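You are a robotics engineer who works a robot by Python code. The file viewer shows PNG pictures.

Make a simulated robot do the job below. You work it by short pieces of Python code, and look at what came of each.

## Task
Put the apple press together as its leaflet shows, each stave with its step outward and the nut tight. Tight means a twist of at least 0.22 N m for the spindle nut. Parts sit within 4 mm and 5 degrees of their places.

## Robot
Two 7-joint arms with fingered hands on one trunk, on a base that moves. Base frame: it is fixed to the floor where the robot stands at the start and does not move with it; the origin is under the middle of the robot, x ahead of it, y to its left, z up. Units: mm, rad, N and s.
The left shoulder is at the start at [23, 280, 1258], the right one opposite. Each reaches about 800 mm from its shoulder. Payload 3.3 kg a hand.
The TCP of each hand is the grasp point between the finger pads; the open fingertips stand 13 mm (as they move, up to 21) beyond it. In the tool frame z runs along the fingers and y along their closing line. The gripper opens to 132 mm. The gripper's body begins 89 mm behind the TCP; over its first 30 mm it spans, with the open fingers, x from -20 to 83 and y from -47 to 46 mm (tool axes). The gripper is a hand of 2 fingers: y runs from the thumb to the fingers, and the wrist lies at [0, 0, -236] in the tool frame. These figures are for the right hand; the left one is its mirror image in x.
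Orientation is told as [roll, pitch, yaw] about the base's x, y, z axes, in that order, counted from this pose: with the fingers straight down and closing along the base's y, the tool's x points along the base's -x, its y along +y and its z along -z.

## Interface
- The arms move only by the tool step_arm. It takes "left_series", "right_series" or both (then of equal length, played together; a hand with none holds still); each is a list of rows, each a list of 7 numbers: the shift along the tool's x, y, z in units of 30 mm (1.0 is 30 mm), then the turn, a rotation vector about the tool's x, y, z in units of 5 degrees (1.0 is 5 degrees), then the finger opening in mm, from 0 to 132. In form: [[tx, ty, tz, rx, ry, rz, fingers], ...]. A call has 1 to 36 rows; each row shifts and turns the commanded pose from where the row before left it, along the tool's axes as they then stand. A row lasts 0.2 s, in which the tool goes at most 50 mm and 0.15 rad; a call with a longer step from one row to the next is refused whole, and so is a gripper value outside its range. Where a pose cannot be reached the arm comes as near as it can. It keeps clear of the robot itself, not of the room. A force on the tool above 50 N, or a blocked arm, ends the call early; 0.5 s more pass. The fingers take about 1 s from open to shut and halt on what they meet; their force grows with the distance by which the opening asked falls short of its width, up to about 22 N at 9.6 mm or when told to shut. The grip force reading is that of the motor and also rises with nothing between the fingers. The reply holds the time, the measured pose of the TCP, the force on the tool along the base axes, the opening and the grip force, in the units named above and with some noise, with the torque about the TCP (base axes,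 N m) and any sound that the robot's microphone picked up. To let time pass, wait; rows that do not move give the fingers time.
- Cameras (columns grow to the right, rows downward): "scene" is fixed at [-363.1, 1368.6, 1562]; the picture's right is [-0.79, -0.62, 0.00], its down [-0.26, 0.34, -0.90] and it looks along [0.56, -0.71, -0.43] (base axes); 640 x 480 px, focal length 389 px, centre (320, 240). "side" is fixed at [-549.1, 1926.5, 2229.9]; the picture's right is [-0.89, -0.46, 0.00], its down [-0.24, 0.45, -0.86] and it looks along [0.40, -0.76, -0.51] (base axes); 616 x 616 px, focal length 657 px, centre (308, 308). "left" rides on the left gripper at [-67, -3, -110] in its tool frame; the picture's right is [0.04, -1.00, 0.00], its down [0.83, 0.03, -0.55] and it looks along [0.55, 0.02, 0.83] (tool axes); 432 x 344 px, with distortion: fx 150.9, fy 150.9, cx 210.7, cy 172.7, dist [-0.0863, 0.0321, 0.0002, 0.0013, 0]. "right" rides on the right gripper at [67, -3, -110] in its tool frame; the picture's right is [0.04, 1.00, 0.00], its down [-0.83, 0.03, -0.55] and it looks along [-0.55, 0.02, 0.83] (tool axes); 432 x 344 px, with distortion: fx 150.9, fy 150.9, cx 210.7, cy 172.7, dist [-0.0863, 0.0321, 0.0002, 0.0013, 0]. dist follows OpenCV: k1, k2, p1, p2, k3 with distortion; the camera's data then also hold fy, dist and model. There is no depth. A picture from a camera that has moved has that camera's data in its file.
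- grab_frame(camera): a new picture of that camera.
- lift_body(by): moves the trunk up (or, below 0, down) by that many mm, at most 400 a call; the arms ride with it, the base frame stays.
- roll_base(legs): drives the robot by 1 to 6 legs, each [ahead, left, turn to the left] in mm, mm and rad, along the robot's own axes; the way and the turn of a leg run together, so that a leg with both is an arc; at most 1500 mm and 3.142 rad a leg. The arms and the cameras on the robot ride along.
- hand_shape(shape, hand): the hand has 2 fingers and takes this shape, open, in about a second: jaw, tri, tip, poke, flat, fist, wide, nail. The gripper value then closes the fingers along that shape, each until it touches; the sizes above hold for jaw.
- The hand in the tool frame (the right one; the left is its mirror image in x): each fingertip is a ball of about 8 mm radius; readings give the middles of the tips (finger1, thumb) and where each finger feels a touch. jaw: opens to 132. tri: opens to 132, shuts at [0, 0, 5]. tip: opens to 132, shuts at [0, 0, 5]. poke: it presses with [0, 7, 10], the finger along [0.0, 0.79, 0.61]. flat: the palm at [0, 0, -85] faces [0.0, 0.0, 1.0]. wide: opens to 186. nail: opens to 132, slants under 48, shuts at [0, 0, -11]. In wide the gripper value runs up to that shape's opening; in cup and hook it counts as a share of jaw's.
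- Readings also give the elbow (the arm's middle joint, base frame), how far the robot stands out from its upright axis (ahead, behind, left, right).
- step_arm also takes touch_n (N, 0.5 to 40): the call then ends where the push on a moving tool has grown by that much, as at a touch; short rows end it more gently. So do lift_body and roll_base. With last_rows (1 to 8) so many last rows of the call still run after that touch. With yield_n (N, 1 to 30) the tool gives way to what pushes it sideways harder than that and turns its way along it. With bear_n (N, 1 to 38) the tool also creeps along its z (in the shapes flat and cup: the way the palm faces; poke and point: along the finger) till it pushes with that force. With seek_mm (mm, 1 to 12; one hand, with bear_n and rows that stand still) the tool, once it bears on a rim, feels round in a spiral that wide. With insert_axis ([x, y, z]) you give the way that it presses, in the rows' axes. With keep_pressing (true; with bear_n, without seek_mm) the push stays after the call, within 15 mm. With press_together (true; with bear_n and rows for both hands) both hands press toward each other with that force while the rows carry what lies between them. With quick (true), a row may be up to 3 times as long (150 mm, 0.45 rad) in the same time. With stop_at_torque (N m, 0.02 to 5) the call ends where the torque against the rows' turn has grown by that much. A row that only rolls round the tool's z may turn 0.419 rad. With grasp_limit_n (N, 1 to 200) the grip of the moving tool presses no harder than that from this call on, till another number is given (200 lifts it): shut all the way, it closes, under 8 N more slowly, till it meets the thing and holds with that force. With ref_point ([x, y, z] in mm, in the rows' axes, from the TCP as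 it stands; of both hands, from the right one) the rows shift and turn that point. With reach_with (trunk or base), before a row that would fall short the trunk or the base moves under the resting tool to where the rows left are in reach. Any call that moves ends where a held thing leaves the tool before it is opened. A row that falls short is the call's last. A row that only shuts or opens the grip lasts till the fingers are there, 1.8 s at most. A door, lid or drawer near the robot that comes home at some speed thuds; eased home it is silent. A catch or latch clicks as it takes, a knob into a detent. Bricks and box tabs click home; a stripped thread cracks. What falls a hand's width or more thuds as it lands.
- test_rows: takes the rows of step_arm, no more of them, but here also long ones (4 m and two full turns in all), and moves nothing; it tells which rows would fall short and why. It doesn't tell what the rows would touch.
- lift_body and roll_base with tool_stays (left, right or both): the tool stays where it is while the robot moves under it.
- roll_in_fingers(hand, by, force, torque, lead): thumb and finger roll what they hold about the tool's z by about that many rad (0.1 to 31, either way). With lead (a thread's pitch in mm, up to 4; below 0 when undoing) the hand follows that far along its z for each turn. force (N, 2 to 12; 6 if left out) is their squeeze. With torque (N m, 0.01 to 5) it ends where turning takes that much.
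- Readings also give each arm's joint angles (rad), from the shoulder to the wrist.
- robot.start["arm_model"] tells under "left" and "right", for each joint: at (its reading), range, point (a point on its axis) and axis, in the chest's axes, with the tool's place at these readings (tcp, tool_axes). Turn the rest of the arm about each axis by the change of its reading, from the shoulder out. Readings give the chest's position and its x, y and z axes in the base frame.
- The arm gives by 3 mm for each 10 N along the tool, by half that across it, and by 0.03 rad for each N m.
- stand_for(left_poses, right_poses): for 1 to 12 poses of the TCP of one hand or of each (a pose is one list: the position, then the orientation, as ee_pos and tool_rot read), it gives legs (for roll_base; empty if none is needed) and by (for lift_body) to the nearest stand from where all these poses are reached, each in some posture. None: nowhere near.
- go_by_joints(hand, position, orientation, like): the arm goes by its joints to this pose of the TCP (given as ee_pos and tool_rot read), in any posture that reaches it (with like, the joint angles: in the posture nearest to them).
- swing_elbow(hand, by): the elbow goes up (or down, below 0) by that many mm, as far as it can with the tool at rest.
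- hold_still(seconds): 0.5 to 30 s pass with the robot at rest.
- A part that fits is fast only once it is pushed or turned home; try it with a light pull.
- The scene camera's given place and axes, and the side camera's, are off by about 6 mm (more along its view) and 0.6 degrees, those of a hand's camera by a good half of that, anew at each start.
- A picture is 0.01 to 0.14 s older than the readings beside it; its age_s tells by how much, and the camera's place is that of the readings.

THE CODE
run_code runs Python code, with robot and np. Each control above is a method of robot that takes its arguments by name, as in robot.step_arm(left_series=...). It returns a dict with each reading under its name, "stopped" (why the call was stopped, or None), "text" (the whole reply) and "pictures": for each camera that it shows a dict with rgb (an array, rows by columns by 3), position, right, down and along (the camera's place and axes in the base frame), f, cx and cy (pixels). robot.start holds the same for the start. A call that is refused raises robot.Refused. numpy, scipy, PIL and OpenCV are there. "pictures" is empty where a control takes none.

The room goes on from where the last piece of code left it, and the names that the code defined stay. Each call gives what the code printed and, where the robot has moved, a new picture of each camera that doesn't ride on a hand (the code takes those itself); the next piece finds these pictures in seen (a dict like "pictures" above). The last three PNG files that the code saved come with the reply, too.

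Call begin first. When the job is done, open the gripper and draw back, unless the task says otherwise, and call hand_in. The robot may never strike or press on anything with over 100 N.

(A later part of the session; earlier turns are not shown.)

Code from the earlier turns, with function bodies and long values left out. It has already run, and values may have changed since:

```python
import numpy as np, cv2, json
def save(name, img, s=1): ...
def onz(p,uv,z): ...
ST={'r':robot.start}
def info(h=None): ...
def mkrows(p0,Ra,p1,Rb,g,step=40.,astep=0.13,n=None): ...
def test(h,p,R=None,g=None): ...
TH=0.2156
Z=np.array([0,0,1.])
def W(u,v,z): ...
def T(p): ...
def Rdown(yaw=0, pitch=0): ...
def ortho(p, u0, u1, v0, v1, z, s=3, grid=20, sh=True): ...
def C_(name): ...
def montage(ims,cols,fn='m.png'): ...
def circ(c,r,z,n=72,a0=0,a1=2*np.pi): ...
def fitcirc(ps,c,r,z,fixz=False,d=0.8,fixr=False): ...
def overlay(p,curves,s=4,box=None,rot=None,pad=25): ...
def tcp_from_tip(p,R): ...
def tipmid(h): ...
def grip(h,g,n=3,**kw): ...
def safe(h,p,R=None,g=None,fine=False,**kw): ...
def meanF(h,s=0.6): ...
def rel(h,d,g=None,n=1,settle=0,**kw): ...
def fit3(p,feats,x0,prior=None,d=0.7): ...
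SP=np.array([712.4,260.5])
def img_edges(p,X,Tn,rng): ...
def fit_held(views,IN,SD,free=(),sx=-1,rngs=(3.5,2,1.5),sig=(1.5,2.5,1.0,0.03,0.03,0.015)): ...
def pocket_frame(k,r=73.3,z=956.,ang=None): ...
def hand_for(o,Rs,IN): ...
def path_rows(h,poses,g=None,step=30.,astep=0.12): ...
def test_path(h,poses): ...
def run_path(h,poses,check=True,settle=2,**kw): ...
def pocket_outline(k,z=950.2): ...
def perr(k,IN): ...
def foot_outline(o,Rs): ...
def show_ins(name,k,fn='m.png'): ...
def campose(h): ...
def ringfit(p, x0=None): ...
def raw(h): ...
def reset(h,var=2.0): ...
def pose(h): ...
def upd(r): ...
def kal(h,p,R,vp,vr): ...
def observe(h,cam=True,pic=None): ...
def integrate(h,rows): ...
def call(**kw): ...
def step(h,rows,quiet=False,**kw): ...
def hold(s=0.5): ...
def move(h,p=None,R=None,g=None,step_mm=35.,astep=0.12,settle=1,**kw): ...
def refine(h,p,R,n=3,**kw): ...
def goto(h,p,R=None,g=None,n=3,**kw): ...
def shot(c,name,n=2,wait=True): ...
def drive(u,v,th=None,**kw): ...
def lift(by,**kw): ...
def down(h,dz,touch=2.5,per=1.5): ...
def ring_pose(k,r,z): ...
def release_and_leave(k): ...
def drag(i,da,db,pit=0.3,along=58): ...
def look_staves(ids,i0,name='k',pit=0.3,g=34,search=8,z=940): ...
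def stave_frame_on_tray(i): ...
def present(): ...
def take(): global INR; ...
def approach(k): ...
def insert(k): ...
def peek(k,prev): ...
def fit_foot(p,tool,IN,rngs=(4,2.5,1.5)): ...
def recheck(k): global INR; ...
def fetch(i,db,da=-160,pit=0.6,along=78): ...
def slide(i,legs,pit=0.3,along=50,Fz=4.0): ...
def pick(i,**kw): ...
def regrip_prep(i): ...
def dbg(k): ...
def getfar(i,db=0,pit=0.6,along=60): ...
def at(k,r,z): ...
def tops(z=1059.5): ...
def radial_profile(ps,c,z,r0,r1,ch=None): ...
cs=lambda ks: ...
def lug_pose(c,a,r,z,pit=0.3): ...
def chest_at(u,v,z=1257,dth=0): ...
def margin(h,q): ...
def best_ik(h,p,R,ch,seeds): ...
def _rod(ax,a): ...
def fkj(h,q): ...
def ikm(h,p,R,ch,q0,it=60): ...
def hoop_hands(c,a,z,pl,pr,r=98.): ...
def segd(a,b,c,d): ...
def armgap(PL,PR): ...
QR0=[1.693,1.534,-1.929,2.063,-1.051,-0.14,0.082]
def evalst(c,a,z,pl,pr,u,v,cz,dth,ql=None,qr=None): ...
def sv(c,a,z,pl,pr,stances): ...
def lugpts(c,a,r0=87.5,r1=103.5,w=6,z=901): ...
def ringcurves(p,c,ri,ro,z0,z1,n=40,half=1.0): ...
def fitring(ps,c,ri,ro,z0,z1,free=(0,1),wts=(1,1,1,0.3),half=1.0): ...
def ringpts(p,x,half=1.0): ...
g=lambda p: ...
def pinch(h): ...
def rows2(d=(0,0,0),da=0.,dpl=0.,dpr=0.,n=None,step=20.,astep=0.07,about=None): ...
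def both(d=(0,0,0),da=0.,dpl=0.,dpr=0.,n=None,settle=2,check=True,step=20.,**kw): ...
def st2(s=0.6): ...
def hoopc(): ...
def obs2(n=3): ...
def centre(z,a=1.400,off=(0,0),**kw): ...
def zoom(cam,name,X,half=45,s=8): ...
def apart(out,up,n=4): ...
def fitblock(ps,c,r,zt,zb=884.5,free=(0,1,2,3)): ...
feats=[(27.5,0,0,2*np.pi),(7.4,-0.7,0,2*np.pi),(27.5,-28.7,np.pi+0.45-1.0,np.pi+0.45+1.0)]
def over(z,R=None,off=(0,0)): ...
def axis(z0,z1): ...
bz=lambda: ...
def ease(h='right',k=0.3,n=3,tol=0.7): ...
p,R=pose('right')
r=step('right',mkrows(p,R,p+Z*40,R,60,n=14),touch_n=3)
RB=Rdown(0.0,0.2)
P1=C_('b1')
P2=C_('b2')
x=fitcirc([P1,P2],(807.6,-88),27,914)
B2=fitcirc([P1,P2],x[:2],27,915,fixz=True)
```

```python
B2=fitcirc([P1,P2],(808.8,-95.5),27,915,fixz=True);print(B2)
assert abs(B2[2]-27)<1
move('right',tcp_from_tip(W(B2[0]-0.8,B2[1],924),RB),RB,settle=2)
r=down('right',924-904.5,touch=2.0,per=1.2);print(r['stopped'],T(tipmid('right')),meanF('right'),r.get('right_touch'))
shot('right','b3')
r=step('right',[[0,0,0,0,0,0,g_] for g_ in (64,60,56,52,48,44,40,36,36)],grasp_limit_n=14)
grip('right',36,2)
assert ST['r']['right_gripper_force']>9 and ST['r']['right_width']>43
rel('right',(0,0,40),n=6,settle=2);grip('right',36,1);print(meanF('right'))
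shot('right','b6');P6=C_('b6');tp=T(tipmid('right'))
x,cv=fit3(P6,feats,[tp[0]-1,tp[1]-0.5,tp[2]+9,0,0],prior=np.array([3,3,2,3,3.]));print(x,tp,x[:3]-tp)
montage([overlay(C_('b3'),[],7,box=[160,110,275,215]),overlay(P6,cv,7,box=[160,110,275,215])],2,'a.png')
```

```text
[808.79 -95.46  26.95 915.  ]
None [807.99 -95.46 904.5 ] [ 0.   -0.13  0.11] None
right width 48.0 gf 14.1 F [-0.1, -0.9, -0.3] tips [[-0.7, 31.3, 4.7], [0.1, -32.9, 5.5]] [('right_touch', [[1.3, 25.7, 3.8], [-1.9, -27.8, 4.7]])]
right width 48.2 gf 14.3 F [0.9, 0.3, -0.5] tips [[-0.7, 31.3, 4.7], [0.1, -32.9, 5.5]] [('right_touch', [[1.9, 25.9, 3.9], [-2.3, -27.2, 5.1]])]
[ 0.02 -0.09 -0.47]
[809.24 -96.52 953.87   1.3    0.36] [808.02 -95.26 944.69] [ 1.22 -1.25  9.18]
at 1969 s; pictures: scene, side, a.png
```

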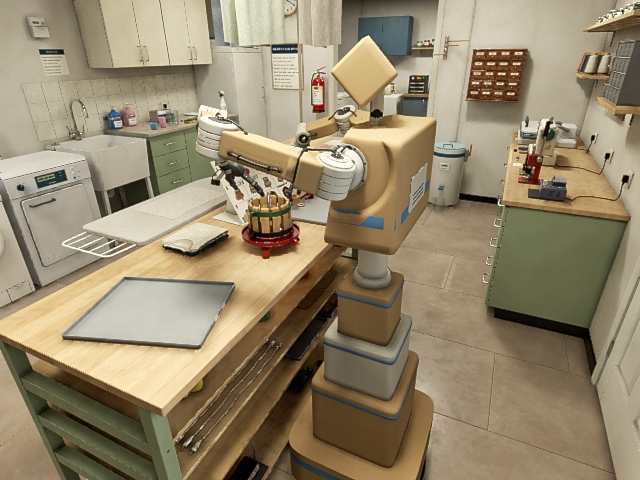

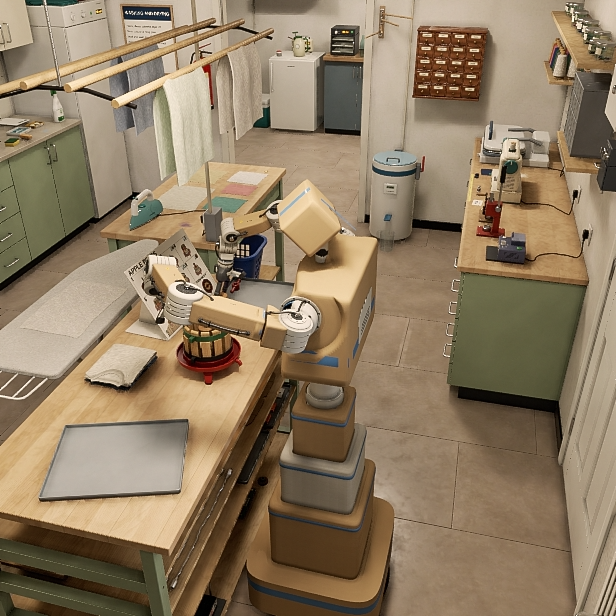

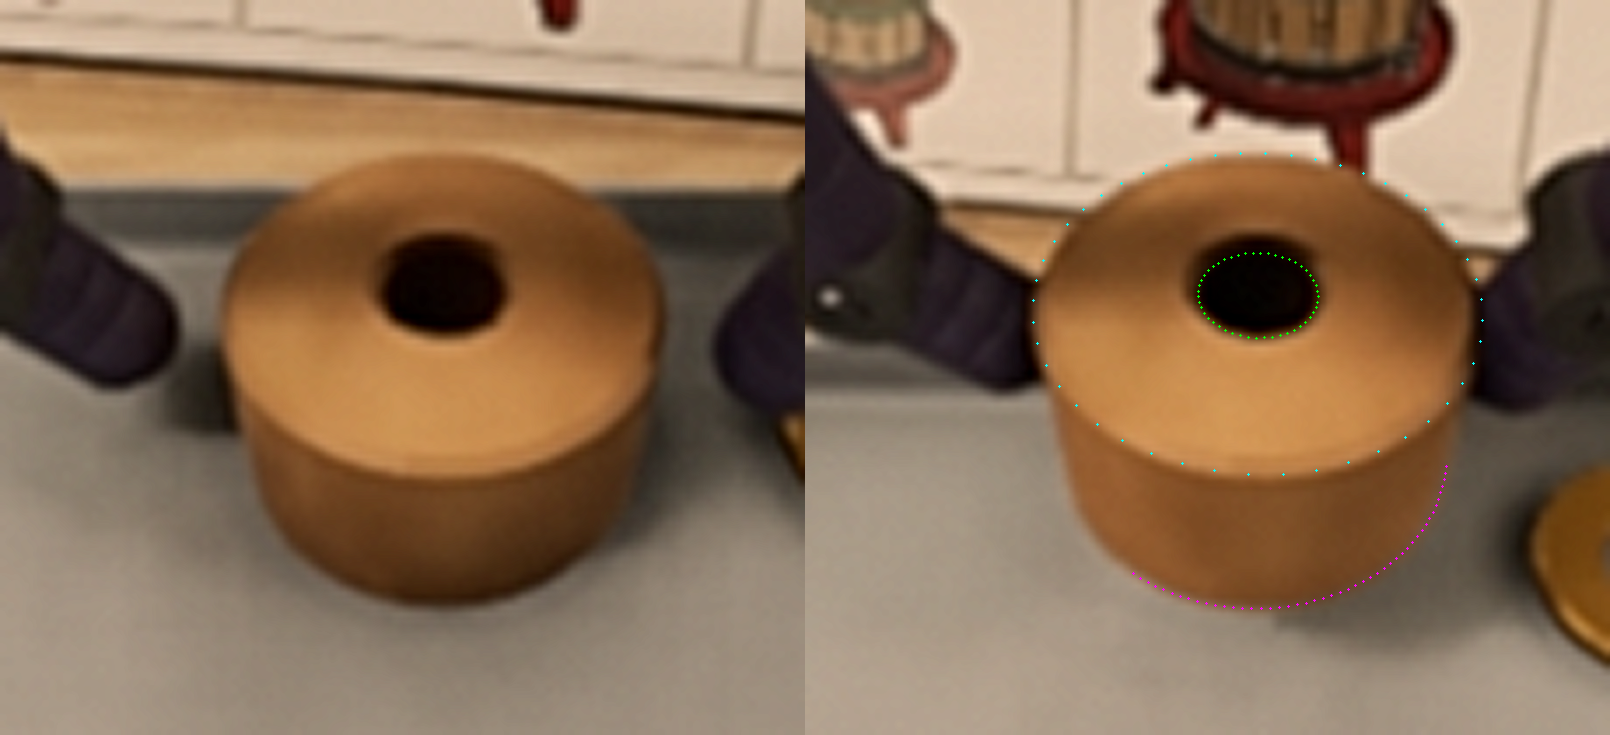

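```python
p,R=pose('right');BT=R.T@(W(x[0],x[1],x[2]-29.5)-p);print(BT)
RP=RB
run_path('right',[(p+Z*60,RB),(W(770,40,1145),RB),over(1125,RP)])
goto('right',*over(1105,RP),n=4)
shot('left','l1');shot('right','r1')
c=bz()
montage([overlay(g(C_(nm)),[axis(1040,1140),circ(c,27,c[2],40),circ(c,27,c[2]+29.5,40)],6,box=[150,100,280,240]) for nm in ('l1','r1')],2,'a.png')
```

```text
[ 2.78 -1.24 25.17]
at 1979 s; pictures: scene, side, a.png
```

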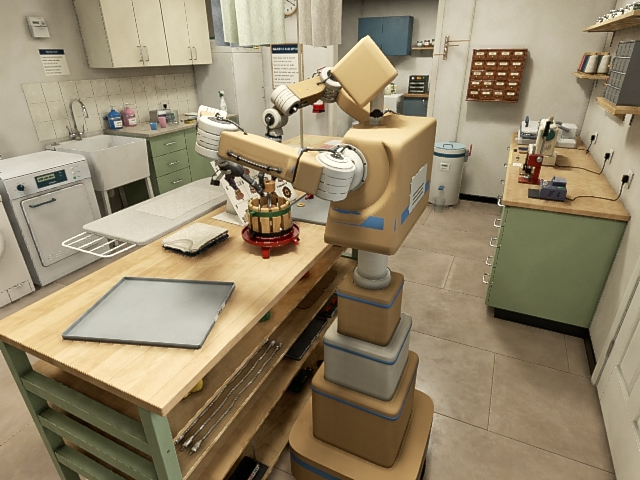

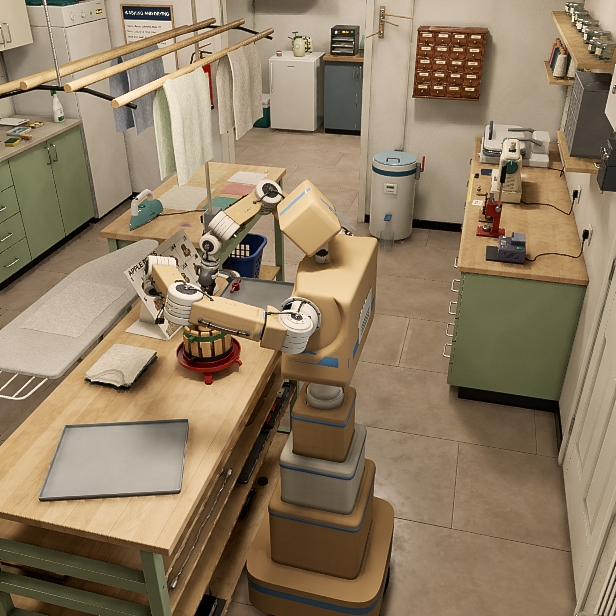

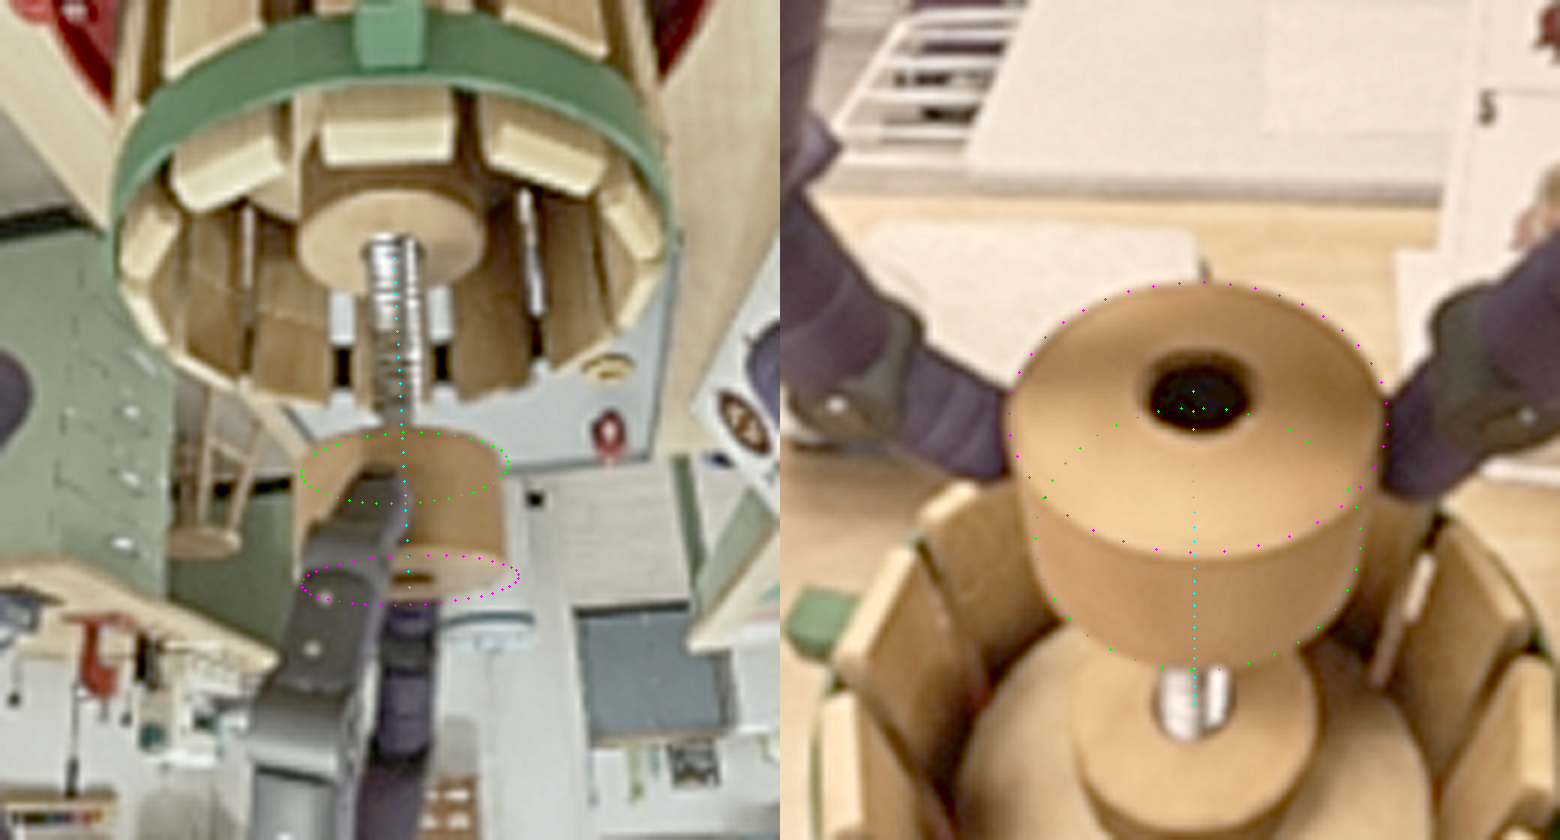

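```python
def slide_down(zend,maxit=10):
    for i in range(maxit):
        rem=bz()[2]-(zend-4)
        r=down('right',min(18,rem),touch=2.5,per=1.1 if rem>22 else 0.7);f=meanF('right');print(bool(r['stopped']),bz(),f,r.get('right_touch'))
        if f[2]>1.0 and f[2]>np.hypot(f[0],f[1]): return True
        ease()
        if bz()[2]<zend-3.5: return False
ok=slide_down(1037);print(ok)
if ok and abs(bz()[2]-1037)<3.5:
    r=step('right',[[0,0,0,0,0,0,g_] for g_ in (42,46,50,54,58,62,62)]);grip('right',62,2);print(meanF('right'))
    p,R=pose('right')
    r=step('right',mkrows(p,R,p+Z*30,R,62,n=10),touch_n=3);print(r['stopped'],meanF('right'))
    assert not r['stopped']
    safe('right',pose('right')[0]+Z*50)
shot('left','l1');shot('right','r1')
montage([overlay(g(C_('r1')),[circ(SP,27,1066.5)],4,box=[110,30,320,220]),overlay(g(C_('l1')),[circ(SP,27,1066.5)],6,box=[150,100,280,227])],2,'a.png')
print(fitcirc([C_('r1'),C_('l1')],SP,26.8,1066.5))
```

```text
False [ 712.42  259.8  1087.22] [ 0.64  0.53 -0.28] [[0.6, 26.2, 4.8], [-2.4, -27.2, 5.1]]
False [ 713.11  260.08 1069.22] [ 0.24  0.08 -0.34] [[1.1, 27.0, 5.1], [-2.0, -26.1, 4.2]]
False [ 713.11  260.08 1051.22] [ 0.18  1.34 -0.44] [[1.8, 27.0, 4.7], [-1.7, -26.2, 3.6]]
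True [ 713.78  258.69 1041.38] [-0.75 -0.3   1.1 ] [[1.1, 25.2, 4.5], [-1.0, -27.6, 5.2]]
True
[ 713.53  259.42   27.03 1070.46]
at 2007 s; pictures: scene, side, a.png
```

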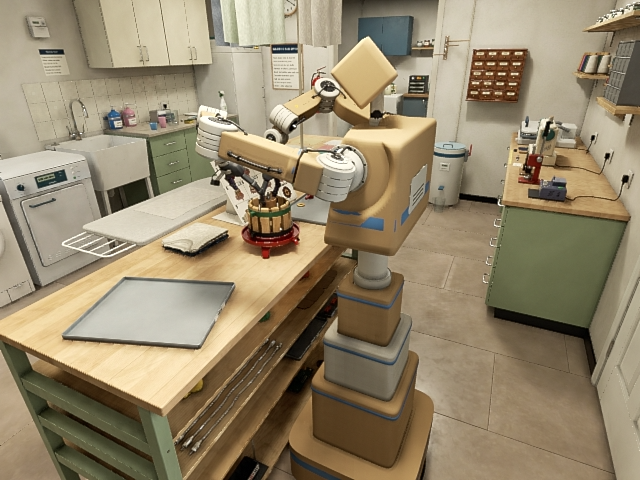

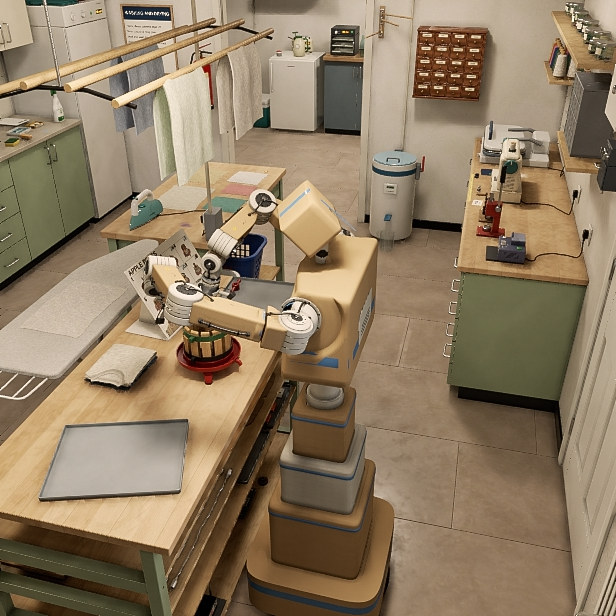

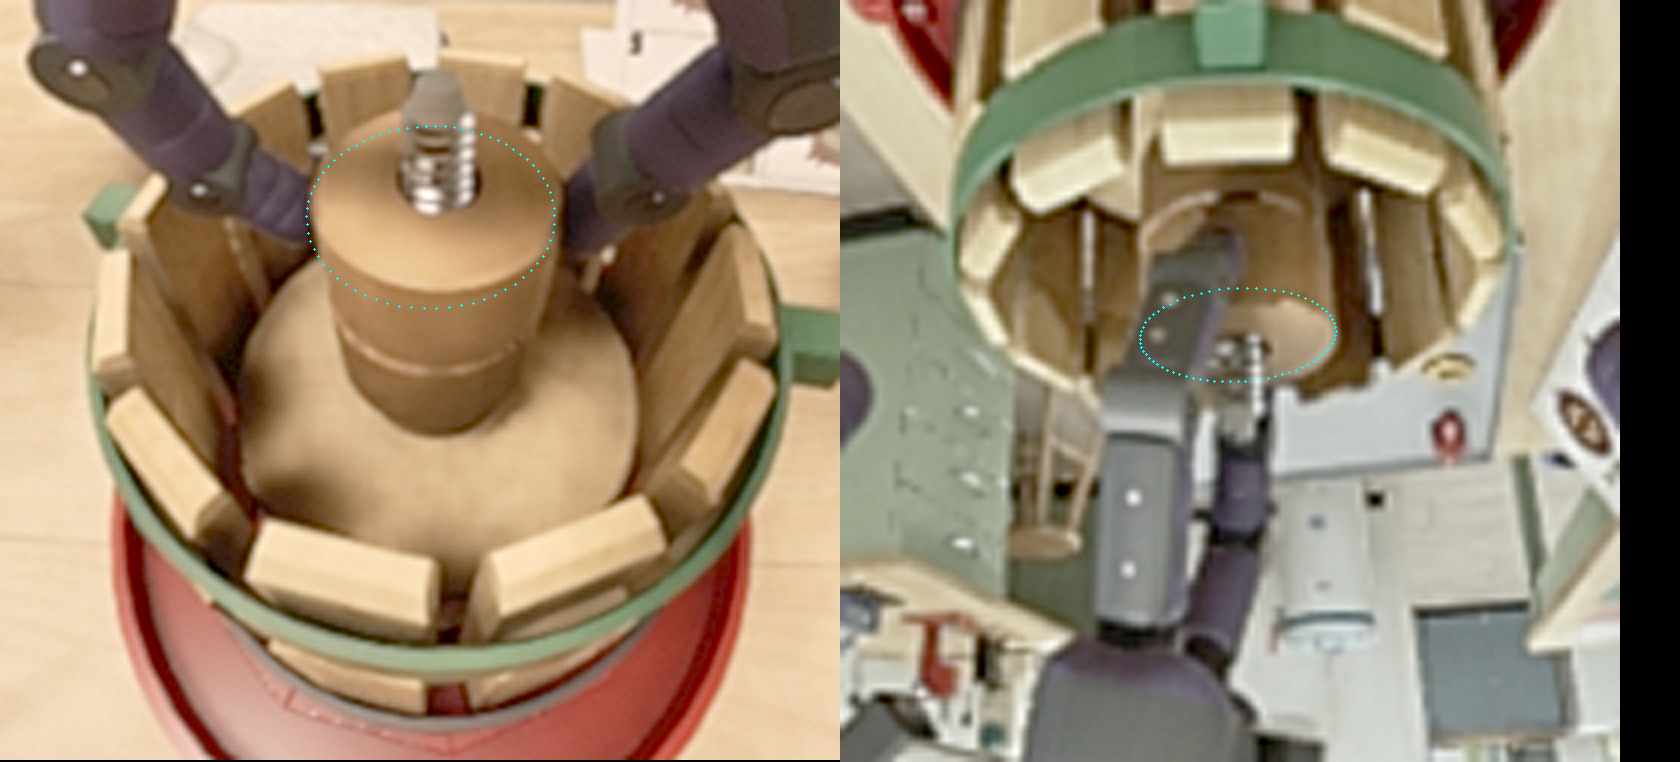

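```python
print(ease(tol=0.4))
for i in range(8):
    rel('right',(0,0,-0.8),settle=2);f=meanF('right');print(bz().round(1),f)
    if f[2]>3.5: break
    if np.hypot(f[0],f[1])>1: ease(n=1)
shot('left','l1');shot('right','r1')
montage([overlay(g(C_('r1')),[circ(SP,27,1066.5)],4,box=[110,30,320,220]),overlay(g(C_('l1')),[circ(SP,27,1066.5)],6,box=[150,100,280,227])],2,'a.png')
print(fitcirc([C_('r1'),C_('l1')],SP,26.8,1066.5))
```

```text
[0.17 0.5  0.55]
[ 714.   258.6 1040.7] [ 0.48 -0.03  2.94]
[ 714.   258.6 1039.9] [0.7  0.03 3.13]
[ 714.   258.6 1039.1] [ 0.48 -0.07  2.91]
[ 714.   258.6 1038.3] [-0.23 -0.31  5.9 ]
[ 712.6   259.17   26.95 1070.14]
at 2018 s; pictures: scene, side, a.png
```

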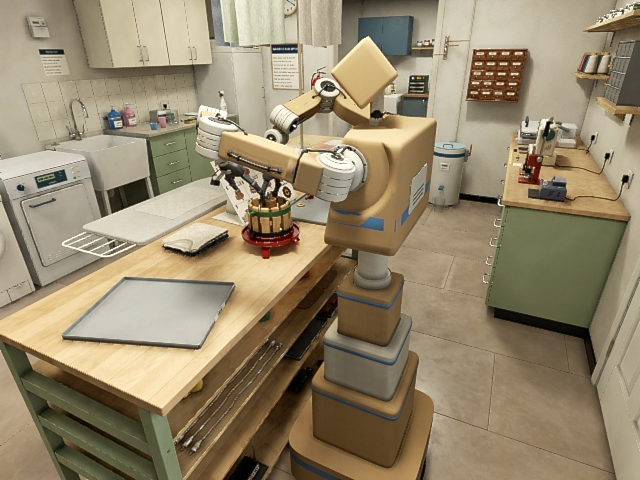

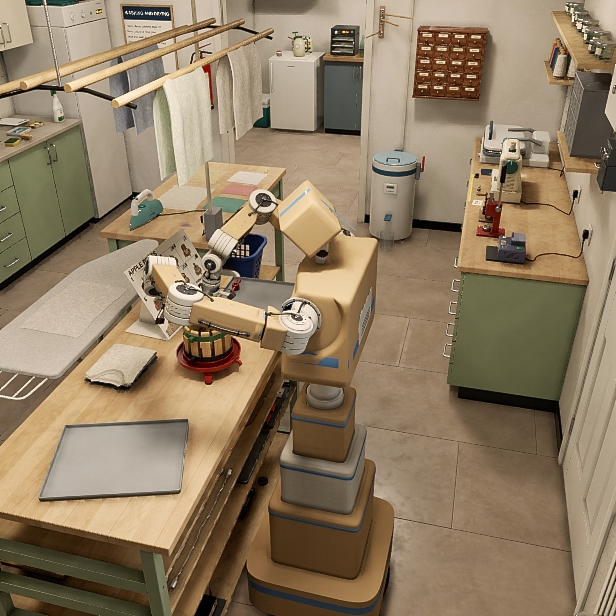

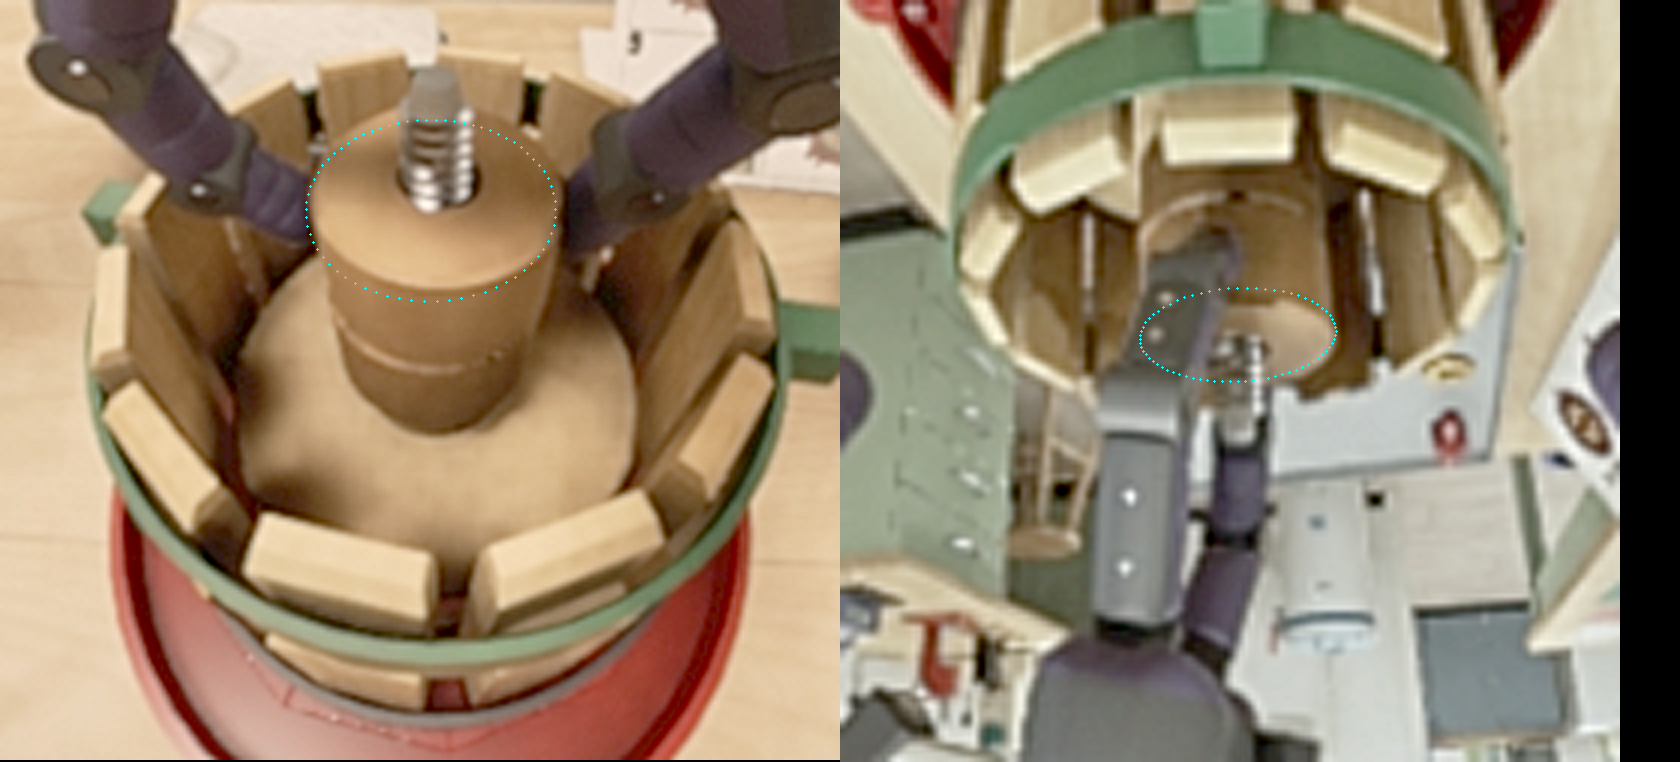

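```python
rel('right',(0,0,2),settle=1)
r=step('right',[[0,0,0,0,0,0,g_] for g_ in (42,46,50,54,58,62,62)]);grip('right',62,2);print(meanF('right'))
p,R=pose('right')
r=step('right',mkrows(p,R,p+Z*30,R,62,n=10),touch_n=3);print(r['stopped'],meanF('right'))
assert not r['stopped']
goto('right',pose('right')[0]+Z*40)
shot('left','l1');shot('right','r1')
x=fitcirc([C_('r1'),C_('l1')],SP,26.8,1069.5);print(x)
montage([overlay(g(C_('r1')),[circ(x,x[2],x[3])],6,box=[145,70,285,200]),overlay(g(C_('l1')),[circ(x,x[2],x[3])],6,box=[150,100,280,227])],2,'a.png')
```

```text
right width 61.1 gf 0.0 F [-0.3, -1.3, -0.2] tips [[-0.4, 38.6, 4.8], [0.3, -39.0, 4.6]] []
[-0.22  0.4  -0.18]
None [ 0.2   0.14 -0.15]
[ 713.27  259.74   27.51 1069.44]
at 2030 s; pictures: scene, side, a.png
```

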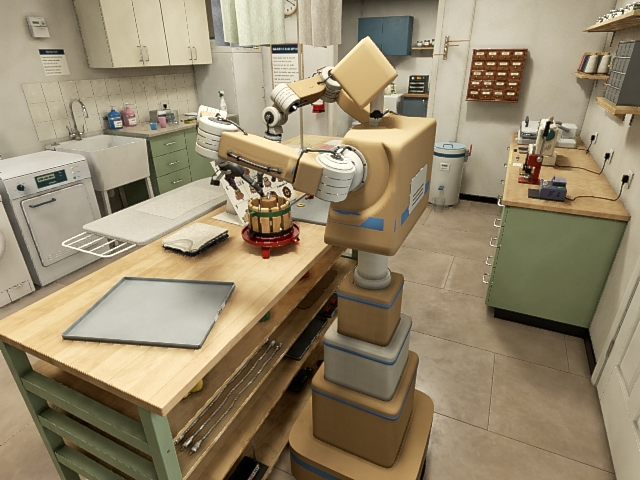

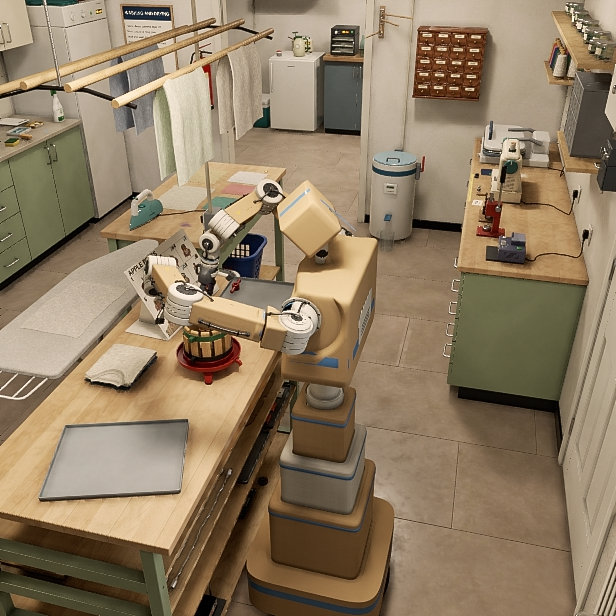

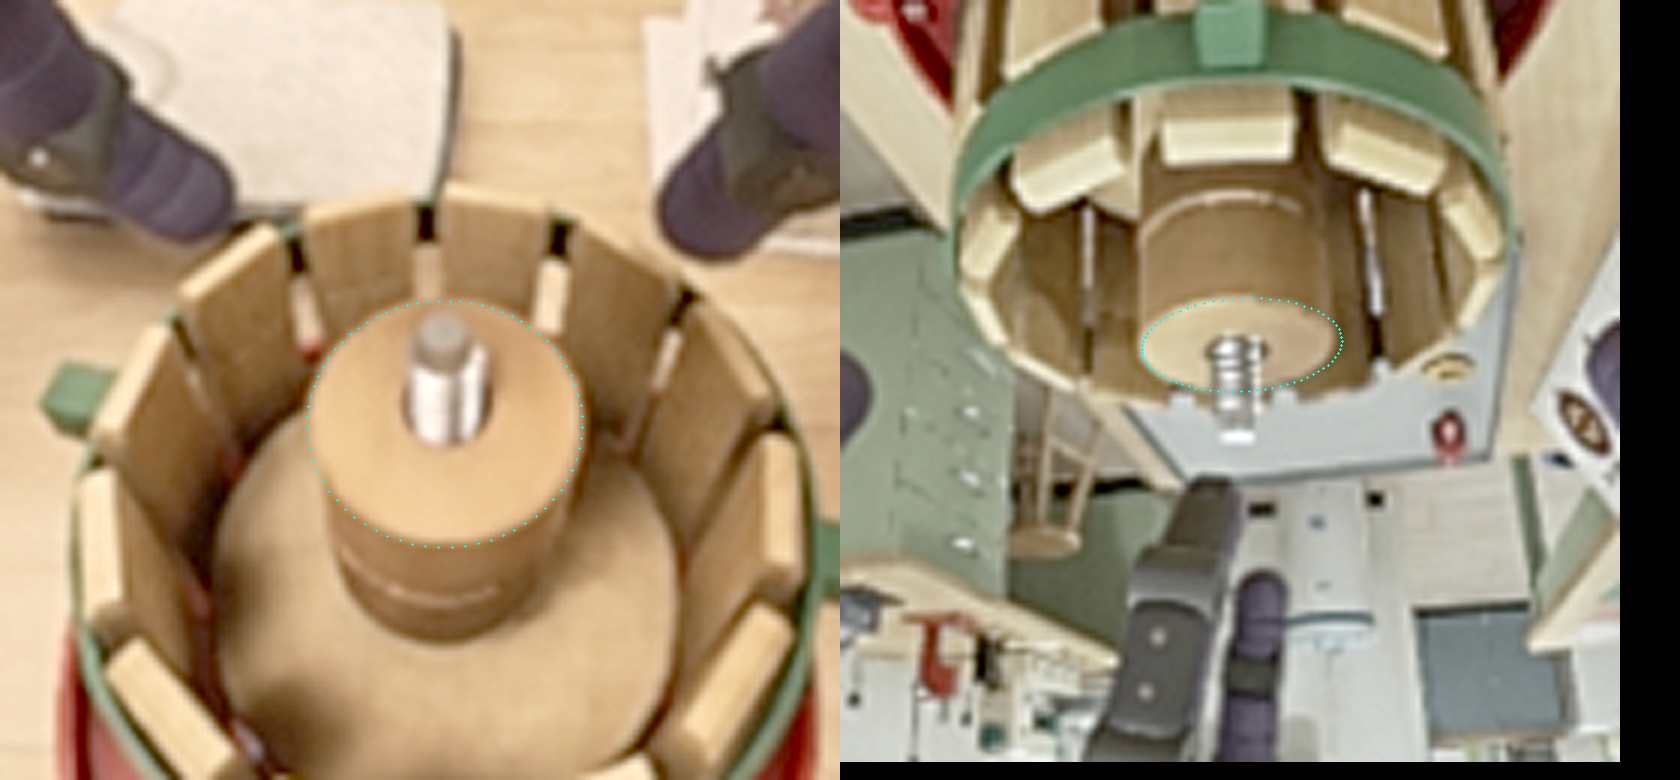

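```python
step('left',[[0,0,0,0,0,0,40]]*4)
run_path('left',[(W(700,480,1165),Rdown(1.1,-0.4)),(W(640,640,1180),Rdown(0.4,0.0))])
run_path('right',[(W(712,200,1150),RB),(W(730,40,1130),RB)])
for cz in (1160,1200,1240):
    for bv in (100,130,160):
        R=Rdown(0,0);q,e,m,_=ikm('right',W(811,-155.5,897),R,chest_at(277,bv,cz,0),QR0);print(cz,bv,round(e,1),round(m,2),q.round(2))
r=drive(272,128,TH);print(r['stopped'])
r=drive(277,128,TH);print(r['stopped'])
print(T(pose('left')[0]),T(pose('right')[0]))
```

```text
1160 100 0.0 0.11 [ 1.82  0.01 -2.46  0.61 -1.2   0.85  0.65]
1160 130 0.0 0.11 [ 1.82  0.07 -2.46  0.6  -1.22  0.84  0.58]
1160 160 0.0 0.08 [ 1.8   0.11 -2.48  0.56 -1.23  0.86  0.5 ]
1200 100 0.0 0.14 [ 1.73  0.02 -2.43  0.6  -1.14  0.77  0.69]
1200 130 0.0 0.14 [ 1.74  0.09 -2.42  0.61 -1.15  0.76  0.62]
1200 160 0.0 0.13 [ 1.72  0.13 -2.44  0.57 -1.16  0.78  0.54]
1240 100 0.0 0.12 [ 1.63  0.   -2.44  0.52 -1.08  0.76  0.69]
1240 130 0.0 0.13 [ 1.63  0.07 -2.43  0.53 -1.09  0.74  0.63]
1240 160 0.0 0.11 [ 1.63  0.11 -2.45  0.5  -1.09  0.76  0.56]
base uv [272.39 130.34] 0.209 None
None
base uv [275.62 126.87] 0.218 None
None
[ 636.08  449.94 1181.6 ] [ 732.32 -152.09 1131.9 ]
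at 2042 s; pictures: scene, side
```

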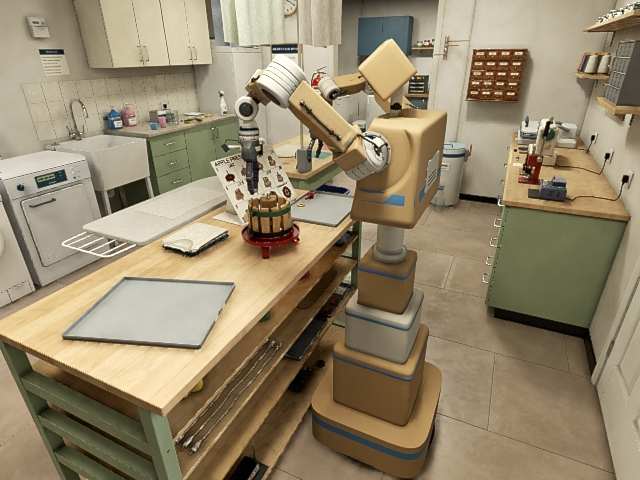

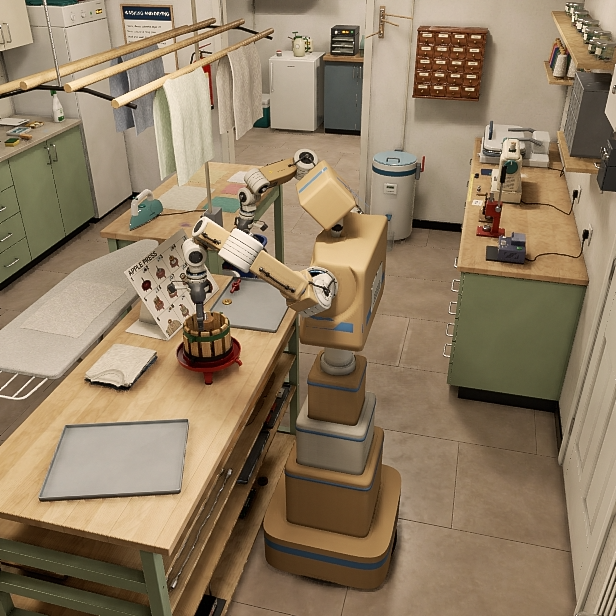

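```python
lift(-70);print(ST['r']['chest position'])
safe('right',W(780,-155,1000),RB)
r=upd(robot.hand_shape(shape='nail',hand='right'));hold();reset('right');print(r['right_width'],r['right_fingertips'],r['right_shape'])
for g_ in (70,60,54,48,44,40,36,30,48):
    r=step('right',[[0,0,0,0,0,0,g_]]*4);print(g_,r['right_width'],r['right_fingertips'])
safe('right',W(808,-155.5,945),RB,fine=True);shot('right','w1');P1=C_('w1')
goto('right',W(808,-155.5,915),RB);shot('right','w2');P2=C_('w2')
x=fitcirc([P1,P2],(810.5,-155.5),20,888.5,fixz=True);print(x,fitcirc([P1,P2],x[:2],7.3,888.5,fixz=True))
montage([overlay(P,[circ(x,x[2],x[3])],6,box=[145,90,290,220]) for P in (P1,P2)],2,'a.png')
print(test('right',W(811,-155.5,884),Rdown(0,0)));info('right')
```

```text
[248.8, 185.9, 1223.2]
123.8 [[-0.7, 72.7, 4.5], [-0.5, -73.9, 5.3]] nail
70 70.2 [[-0.6, 42.5, 4.1], [-0.5, -41.5, 2.7]]
60 60.5 [[-0.4, 36.6, -2.4], [0.3, -37.4, -2.4]]
54 53.3 [[0.5, 35.4, -6.5], [-0.1, -34.6, -6.9]]
48 47.9 [[0.3, 32.3, -10.7], [0.0, -33.0, -11.2]]
44 42.2 [[-0.2, 29.8, -11.0], [-0.2, -30.2, -11.1]]
40 38.8 [[-0.4, 27.0, -11.3], [-0.2, -28.7, -11.4]]
36 37.1 [[0.2, 26.4, -11.2], [0.3, -26.0, -11.2]]
30 29.3 [[-0.4, 21.5, -10.6], [0.3, -23.8, -11.0]]
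48 48.7 [[0.0, 31.7, -11.9], [-0.1, -33.4, -11.1]]
[ 811.06 -162.65   20.7   888.5 ] [ 810.93 -162.9     6.53  888.5 ]
every row is in reach
right fingertips at the last pose, as now bent (base frame): [[819.0, 51.0, 896.0], [833.0, -12.0, 896.0]]
right pos [822.0, 20.1, 915.4] rot [0.0, -0.198, 0.218] F [-0.5, -0.4, -0.4] M [0.03, 0.04, 0.01] w 48.7 gf 0.2 q [1.834, 0.422, -2.155, 1.262, -1.035, 0.202, 0.883]
t 2066.9 base [242.1, 182.9, 0.218] chest [250.6, 185.9, 1225.1] stopped None
at 2067 s; pictures: scene, side, a.png
```

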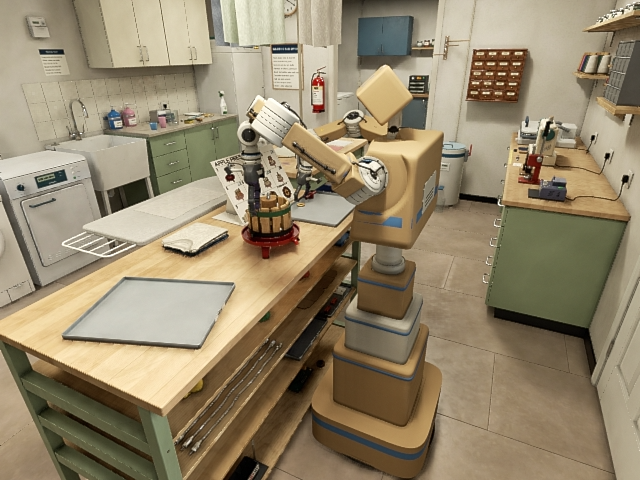

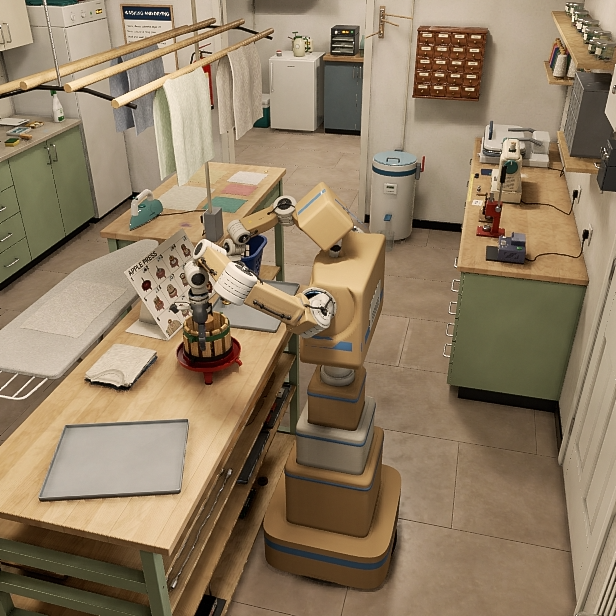

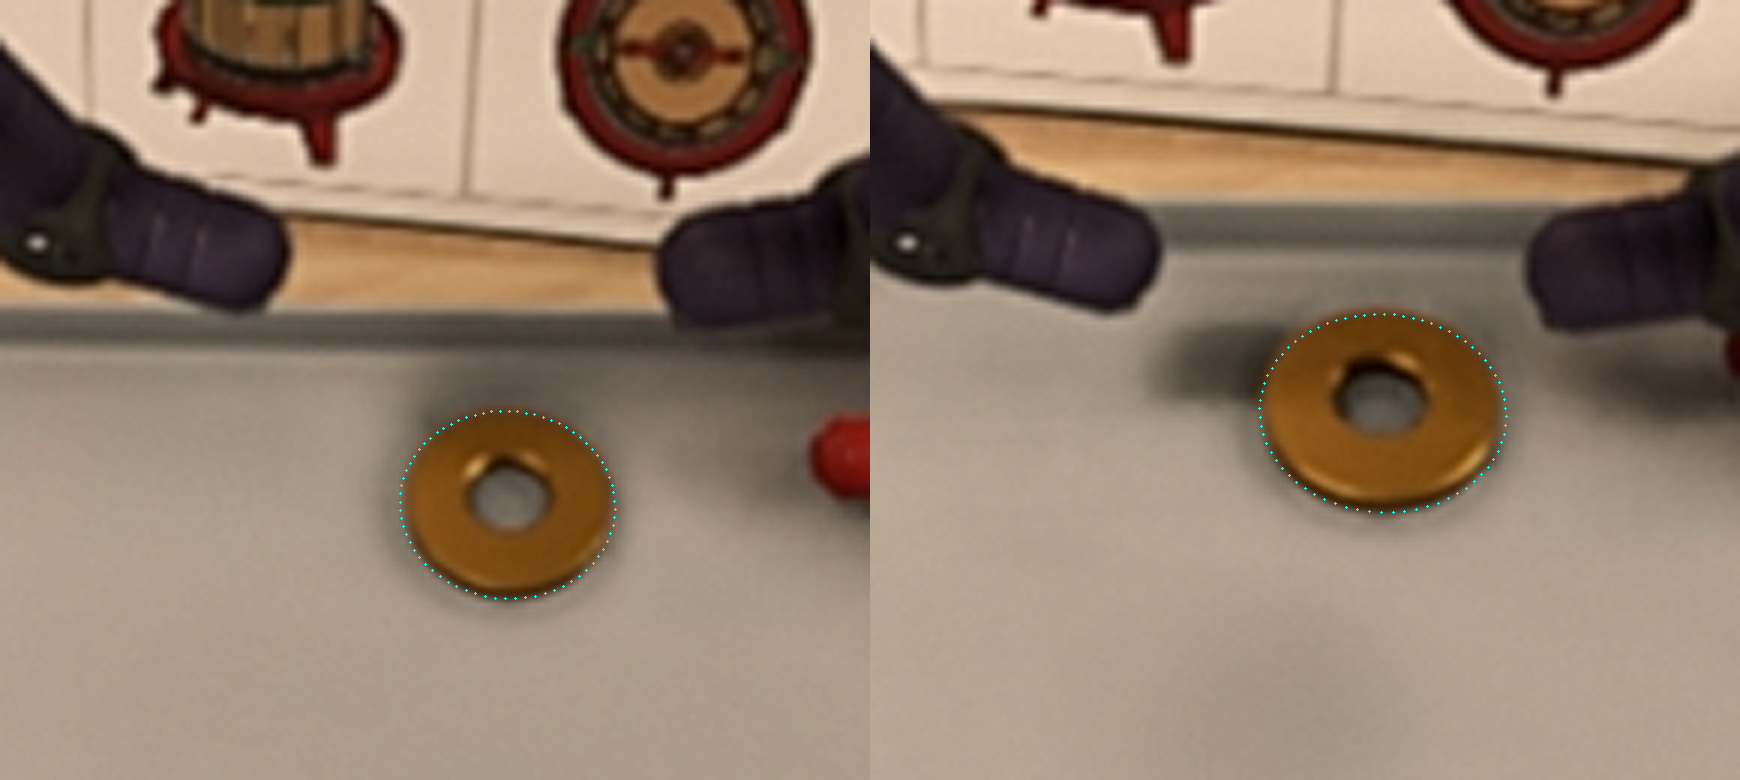

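```python
def px(uv,s,box,rot=True):
    w=(box[2]-box[0])*s;h=(box[3]-box[1])*s;uv=np.array(uv,float)
    if rot: uv=np.array([w-1-uv[0],h-1-uv[1]])
    return (uv+.5)/s-.5+box[:2]
bx=[145,90,290,220]
print(T(onz(P2,px((470,252),6,bx),884.5)),T(onz(P2,px((470,205),6,bx),896)))
ims=[ortho(C_(n),740,900,-340,60,896,s=3,grid=20) for n in ('h6','b5','b1','w1')]
save('a.png',np.vstack(ims))
```

```text
[ 852.29 -153.64  884.5 ] [ 853.51 -153.63  896.  ]
at 2067 s; pictures: a.png
```

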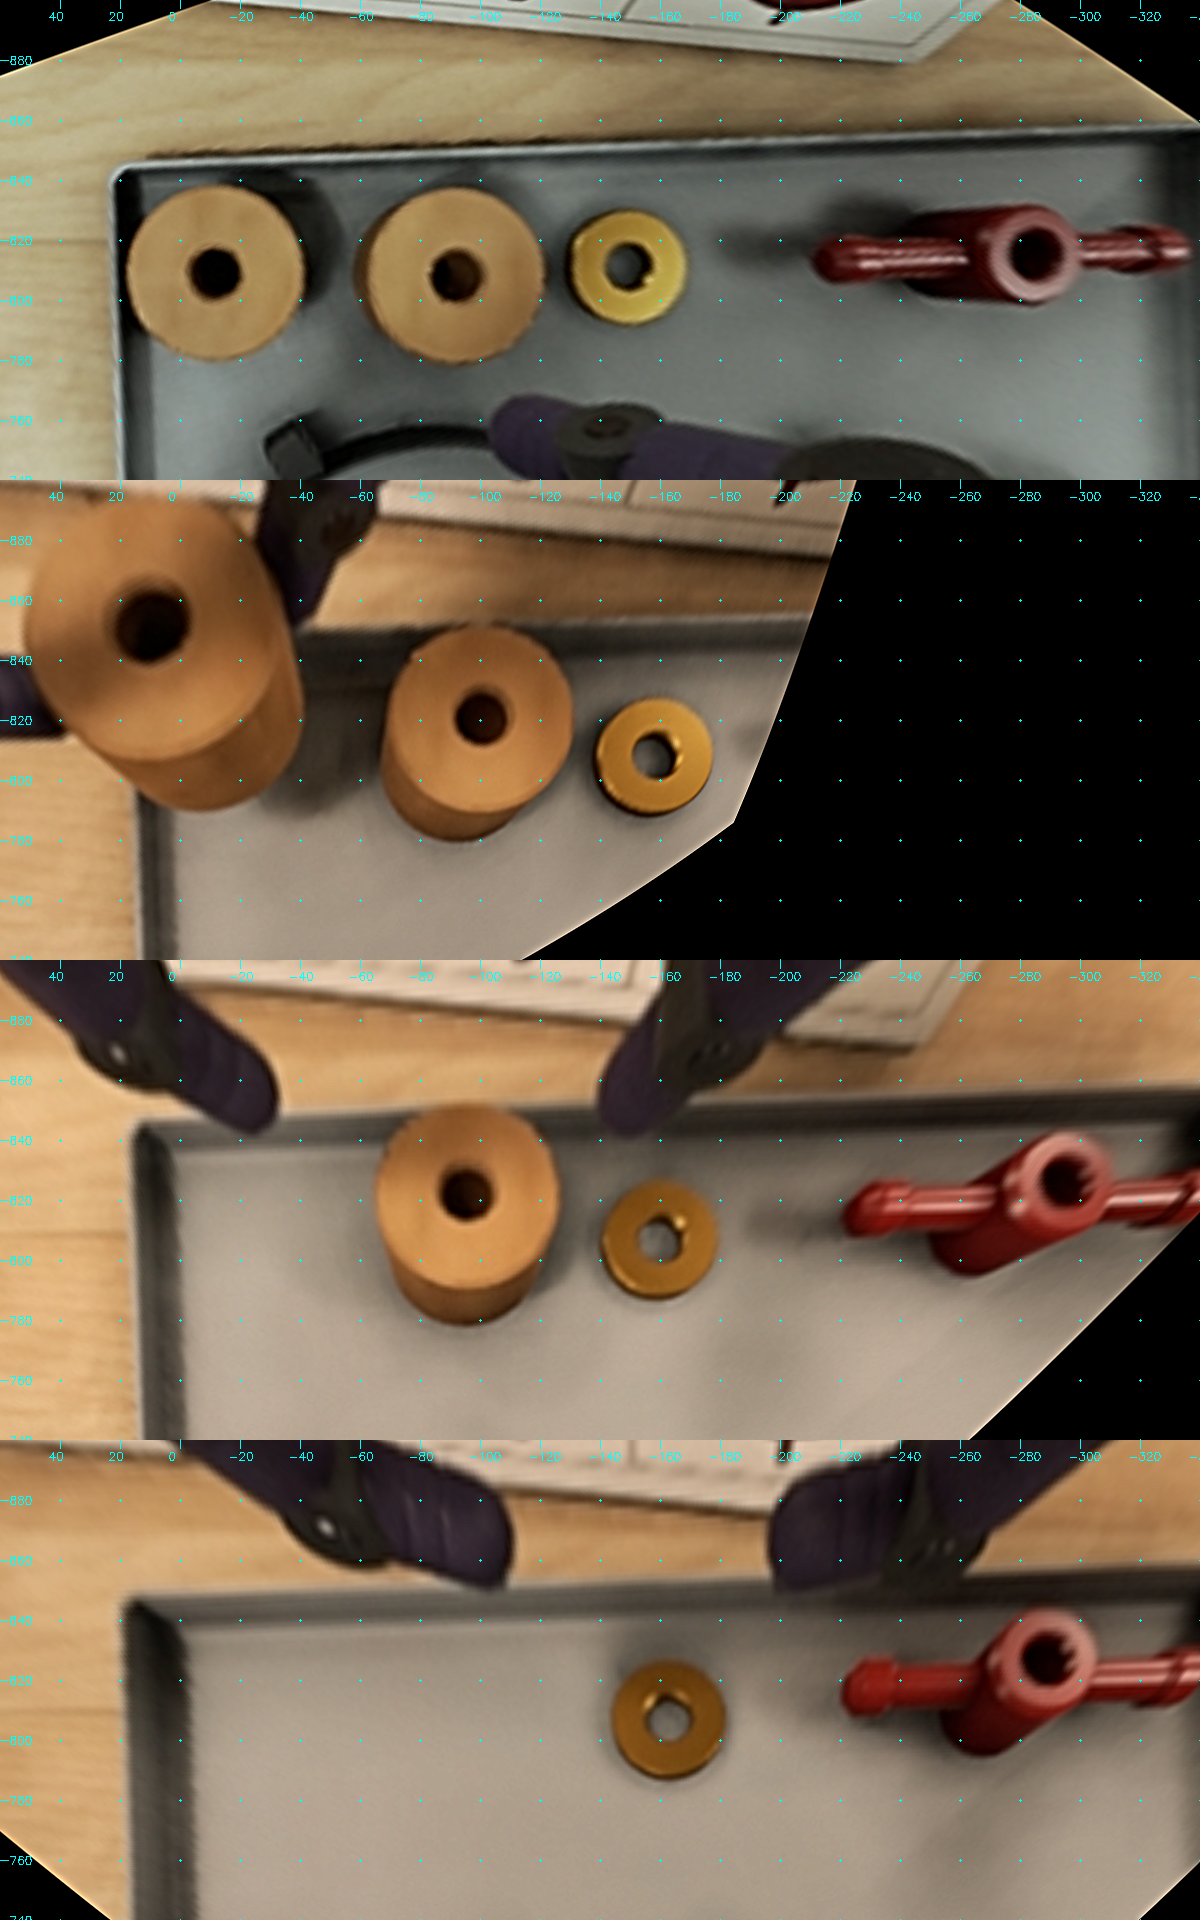

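```python
WS=np.array([811.0,-162.7])
safe('right',W(815,-162,950),RB)
r=upd(robot.hand_shape(shape='jaw',hand='right'));hold();reset('right')
step('right',[[0,0,0,0,0,0,g_] for g_ in (100,70,40,25,18,16,16,16)])
RD=Rdown(0,0.25)
safe('right',tcp_from_tip(W(837,WS[1],910),RD),RD,fine=True)
move('right',tcp_from_tip(W(837,WS[1],899),RD),RD,settle=2,touch_n=3)
r=down('right',8,touch=1.8,per=0.7);print(r['stopped'],T(tipmid('right')),meanF('right'),r.get('right_touch'))
shot('right','w1')
rel('right',(0,0,0.8),settle=1)
r=rel('right',(-25,0,0),n=12,touch_n=4);print(r['stopped'],meanF('right'))
shot('right','w2')
montage([overlay(C_(n),[],6,box=[145,90,290,220]) for n in ('w1','w2')],2,'a.png')
```

```text
stopped in row 10 (right hand): the force on the tool changed by as much as was asked; the commanded pose now lies on the row's line, as far along as the tool got [ 838.48 -161.45  895.06] [ 0.23 -0.67  1.1 ] [None, [5.0, -18.3, 13.7]]
None [ 0.51 -0.49  0.9 ]
at 2087 s; pictures: scene, side, a.png
```

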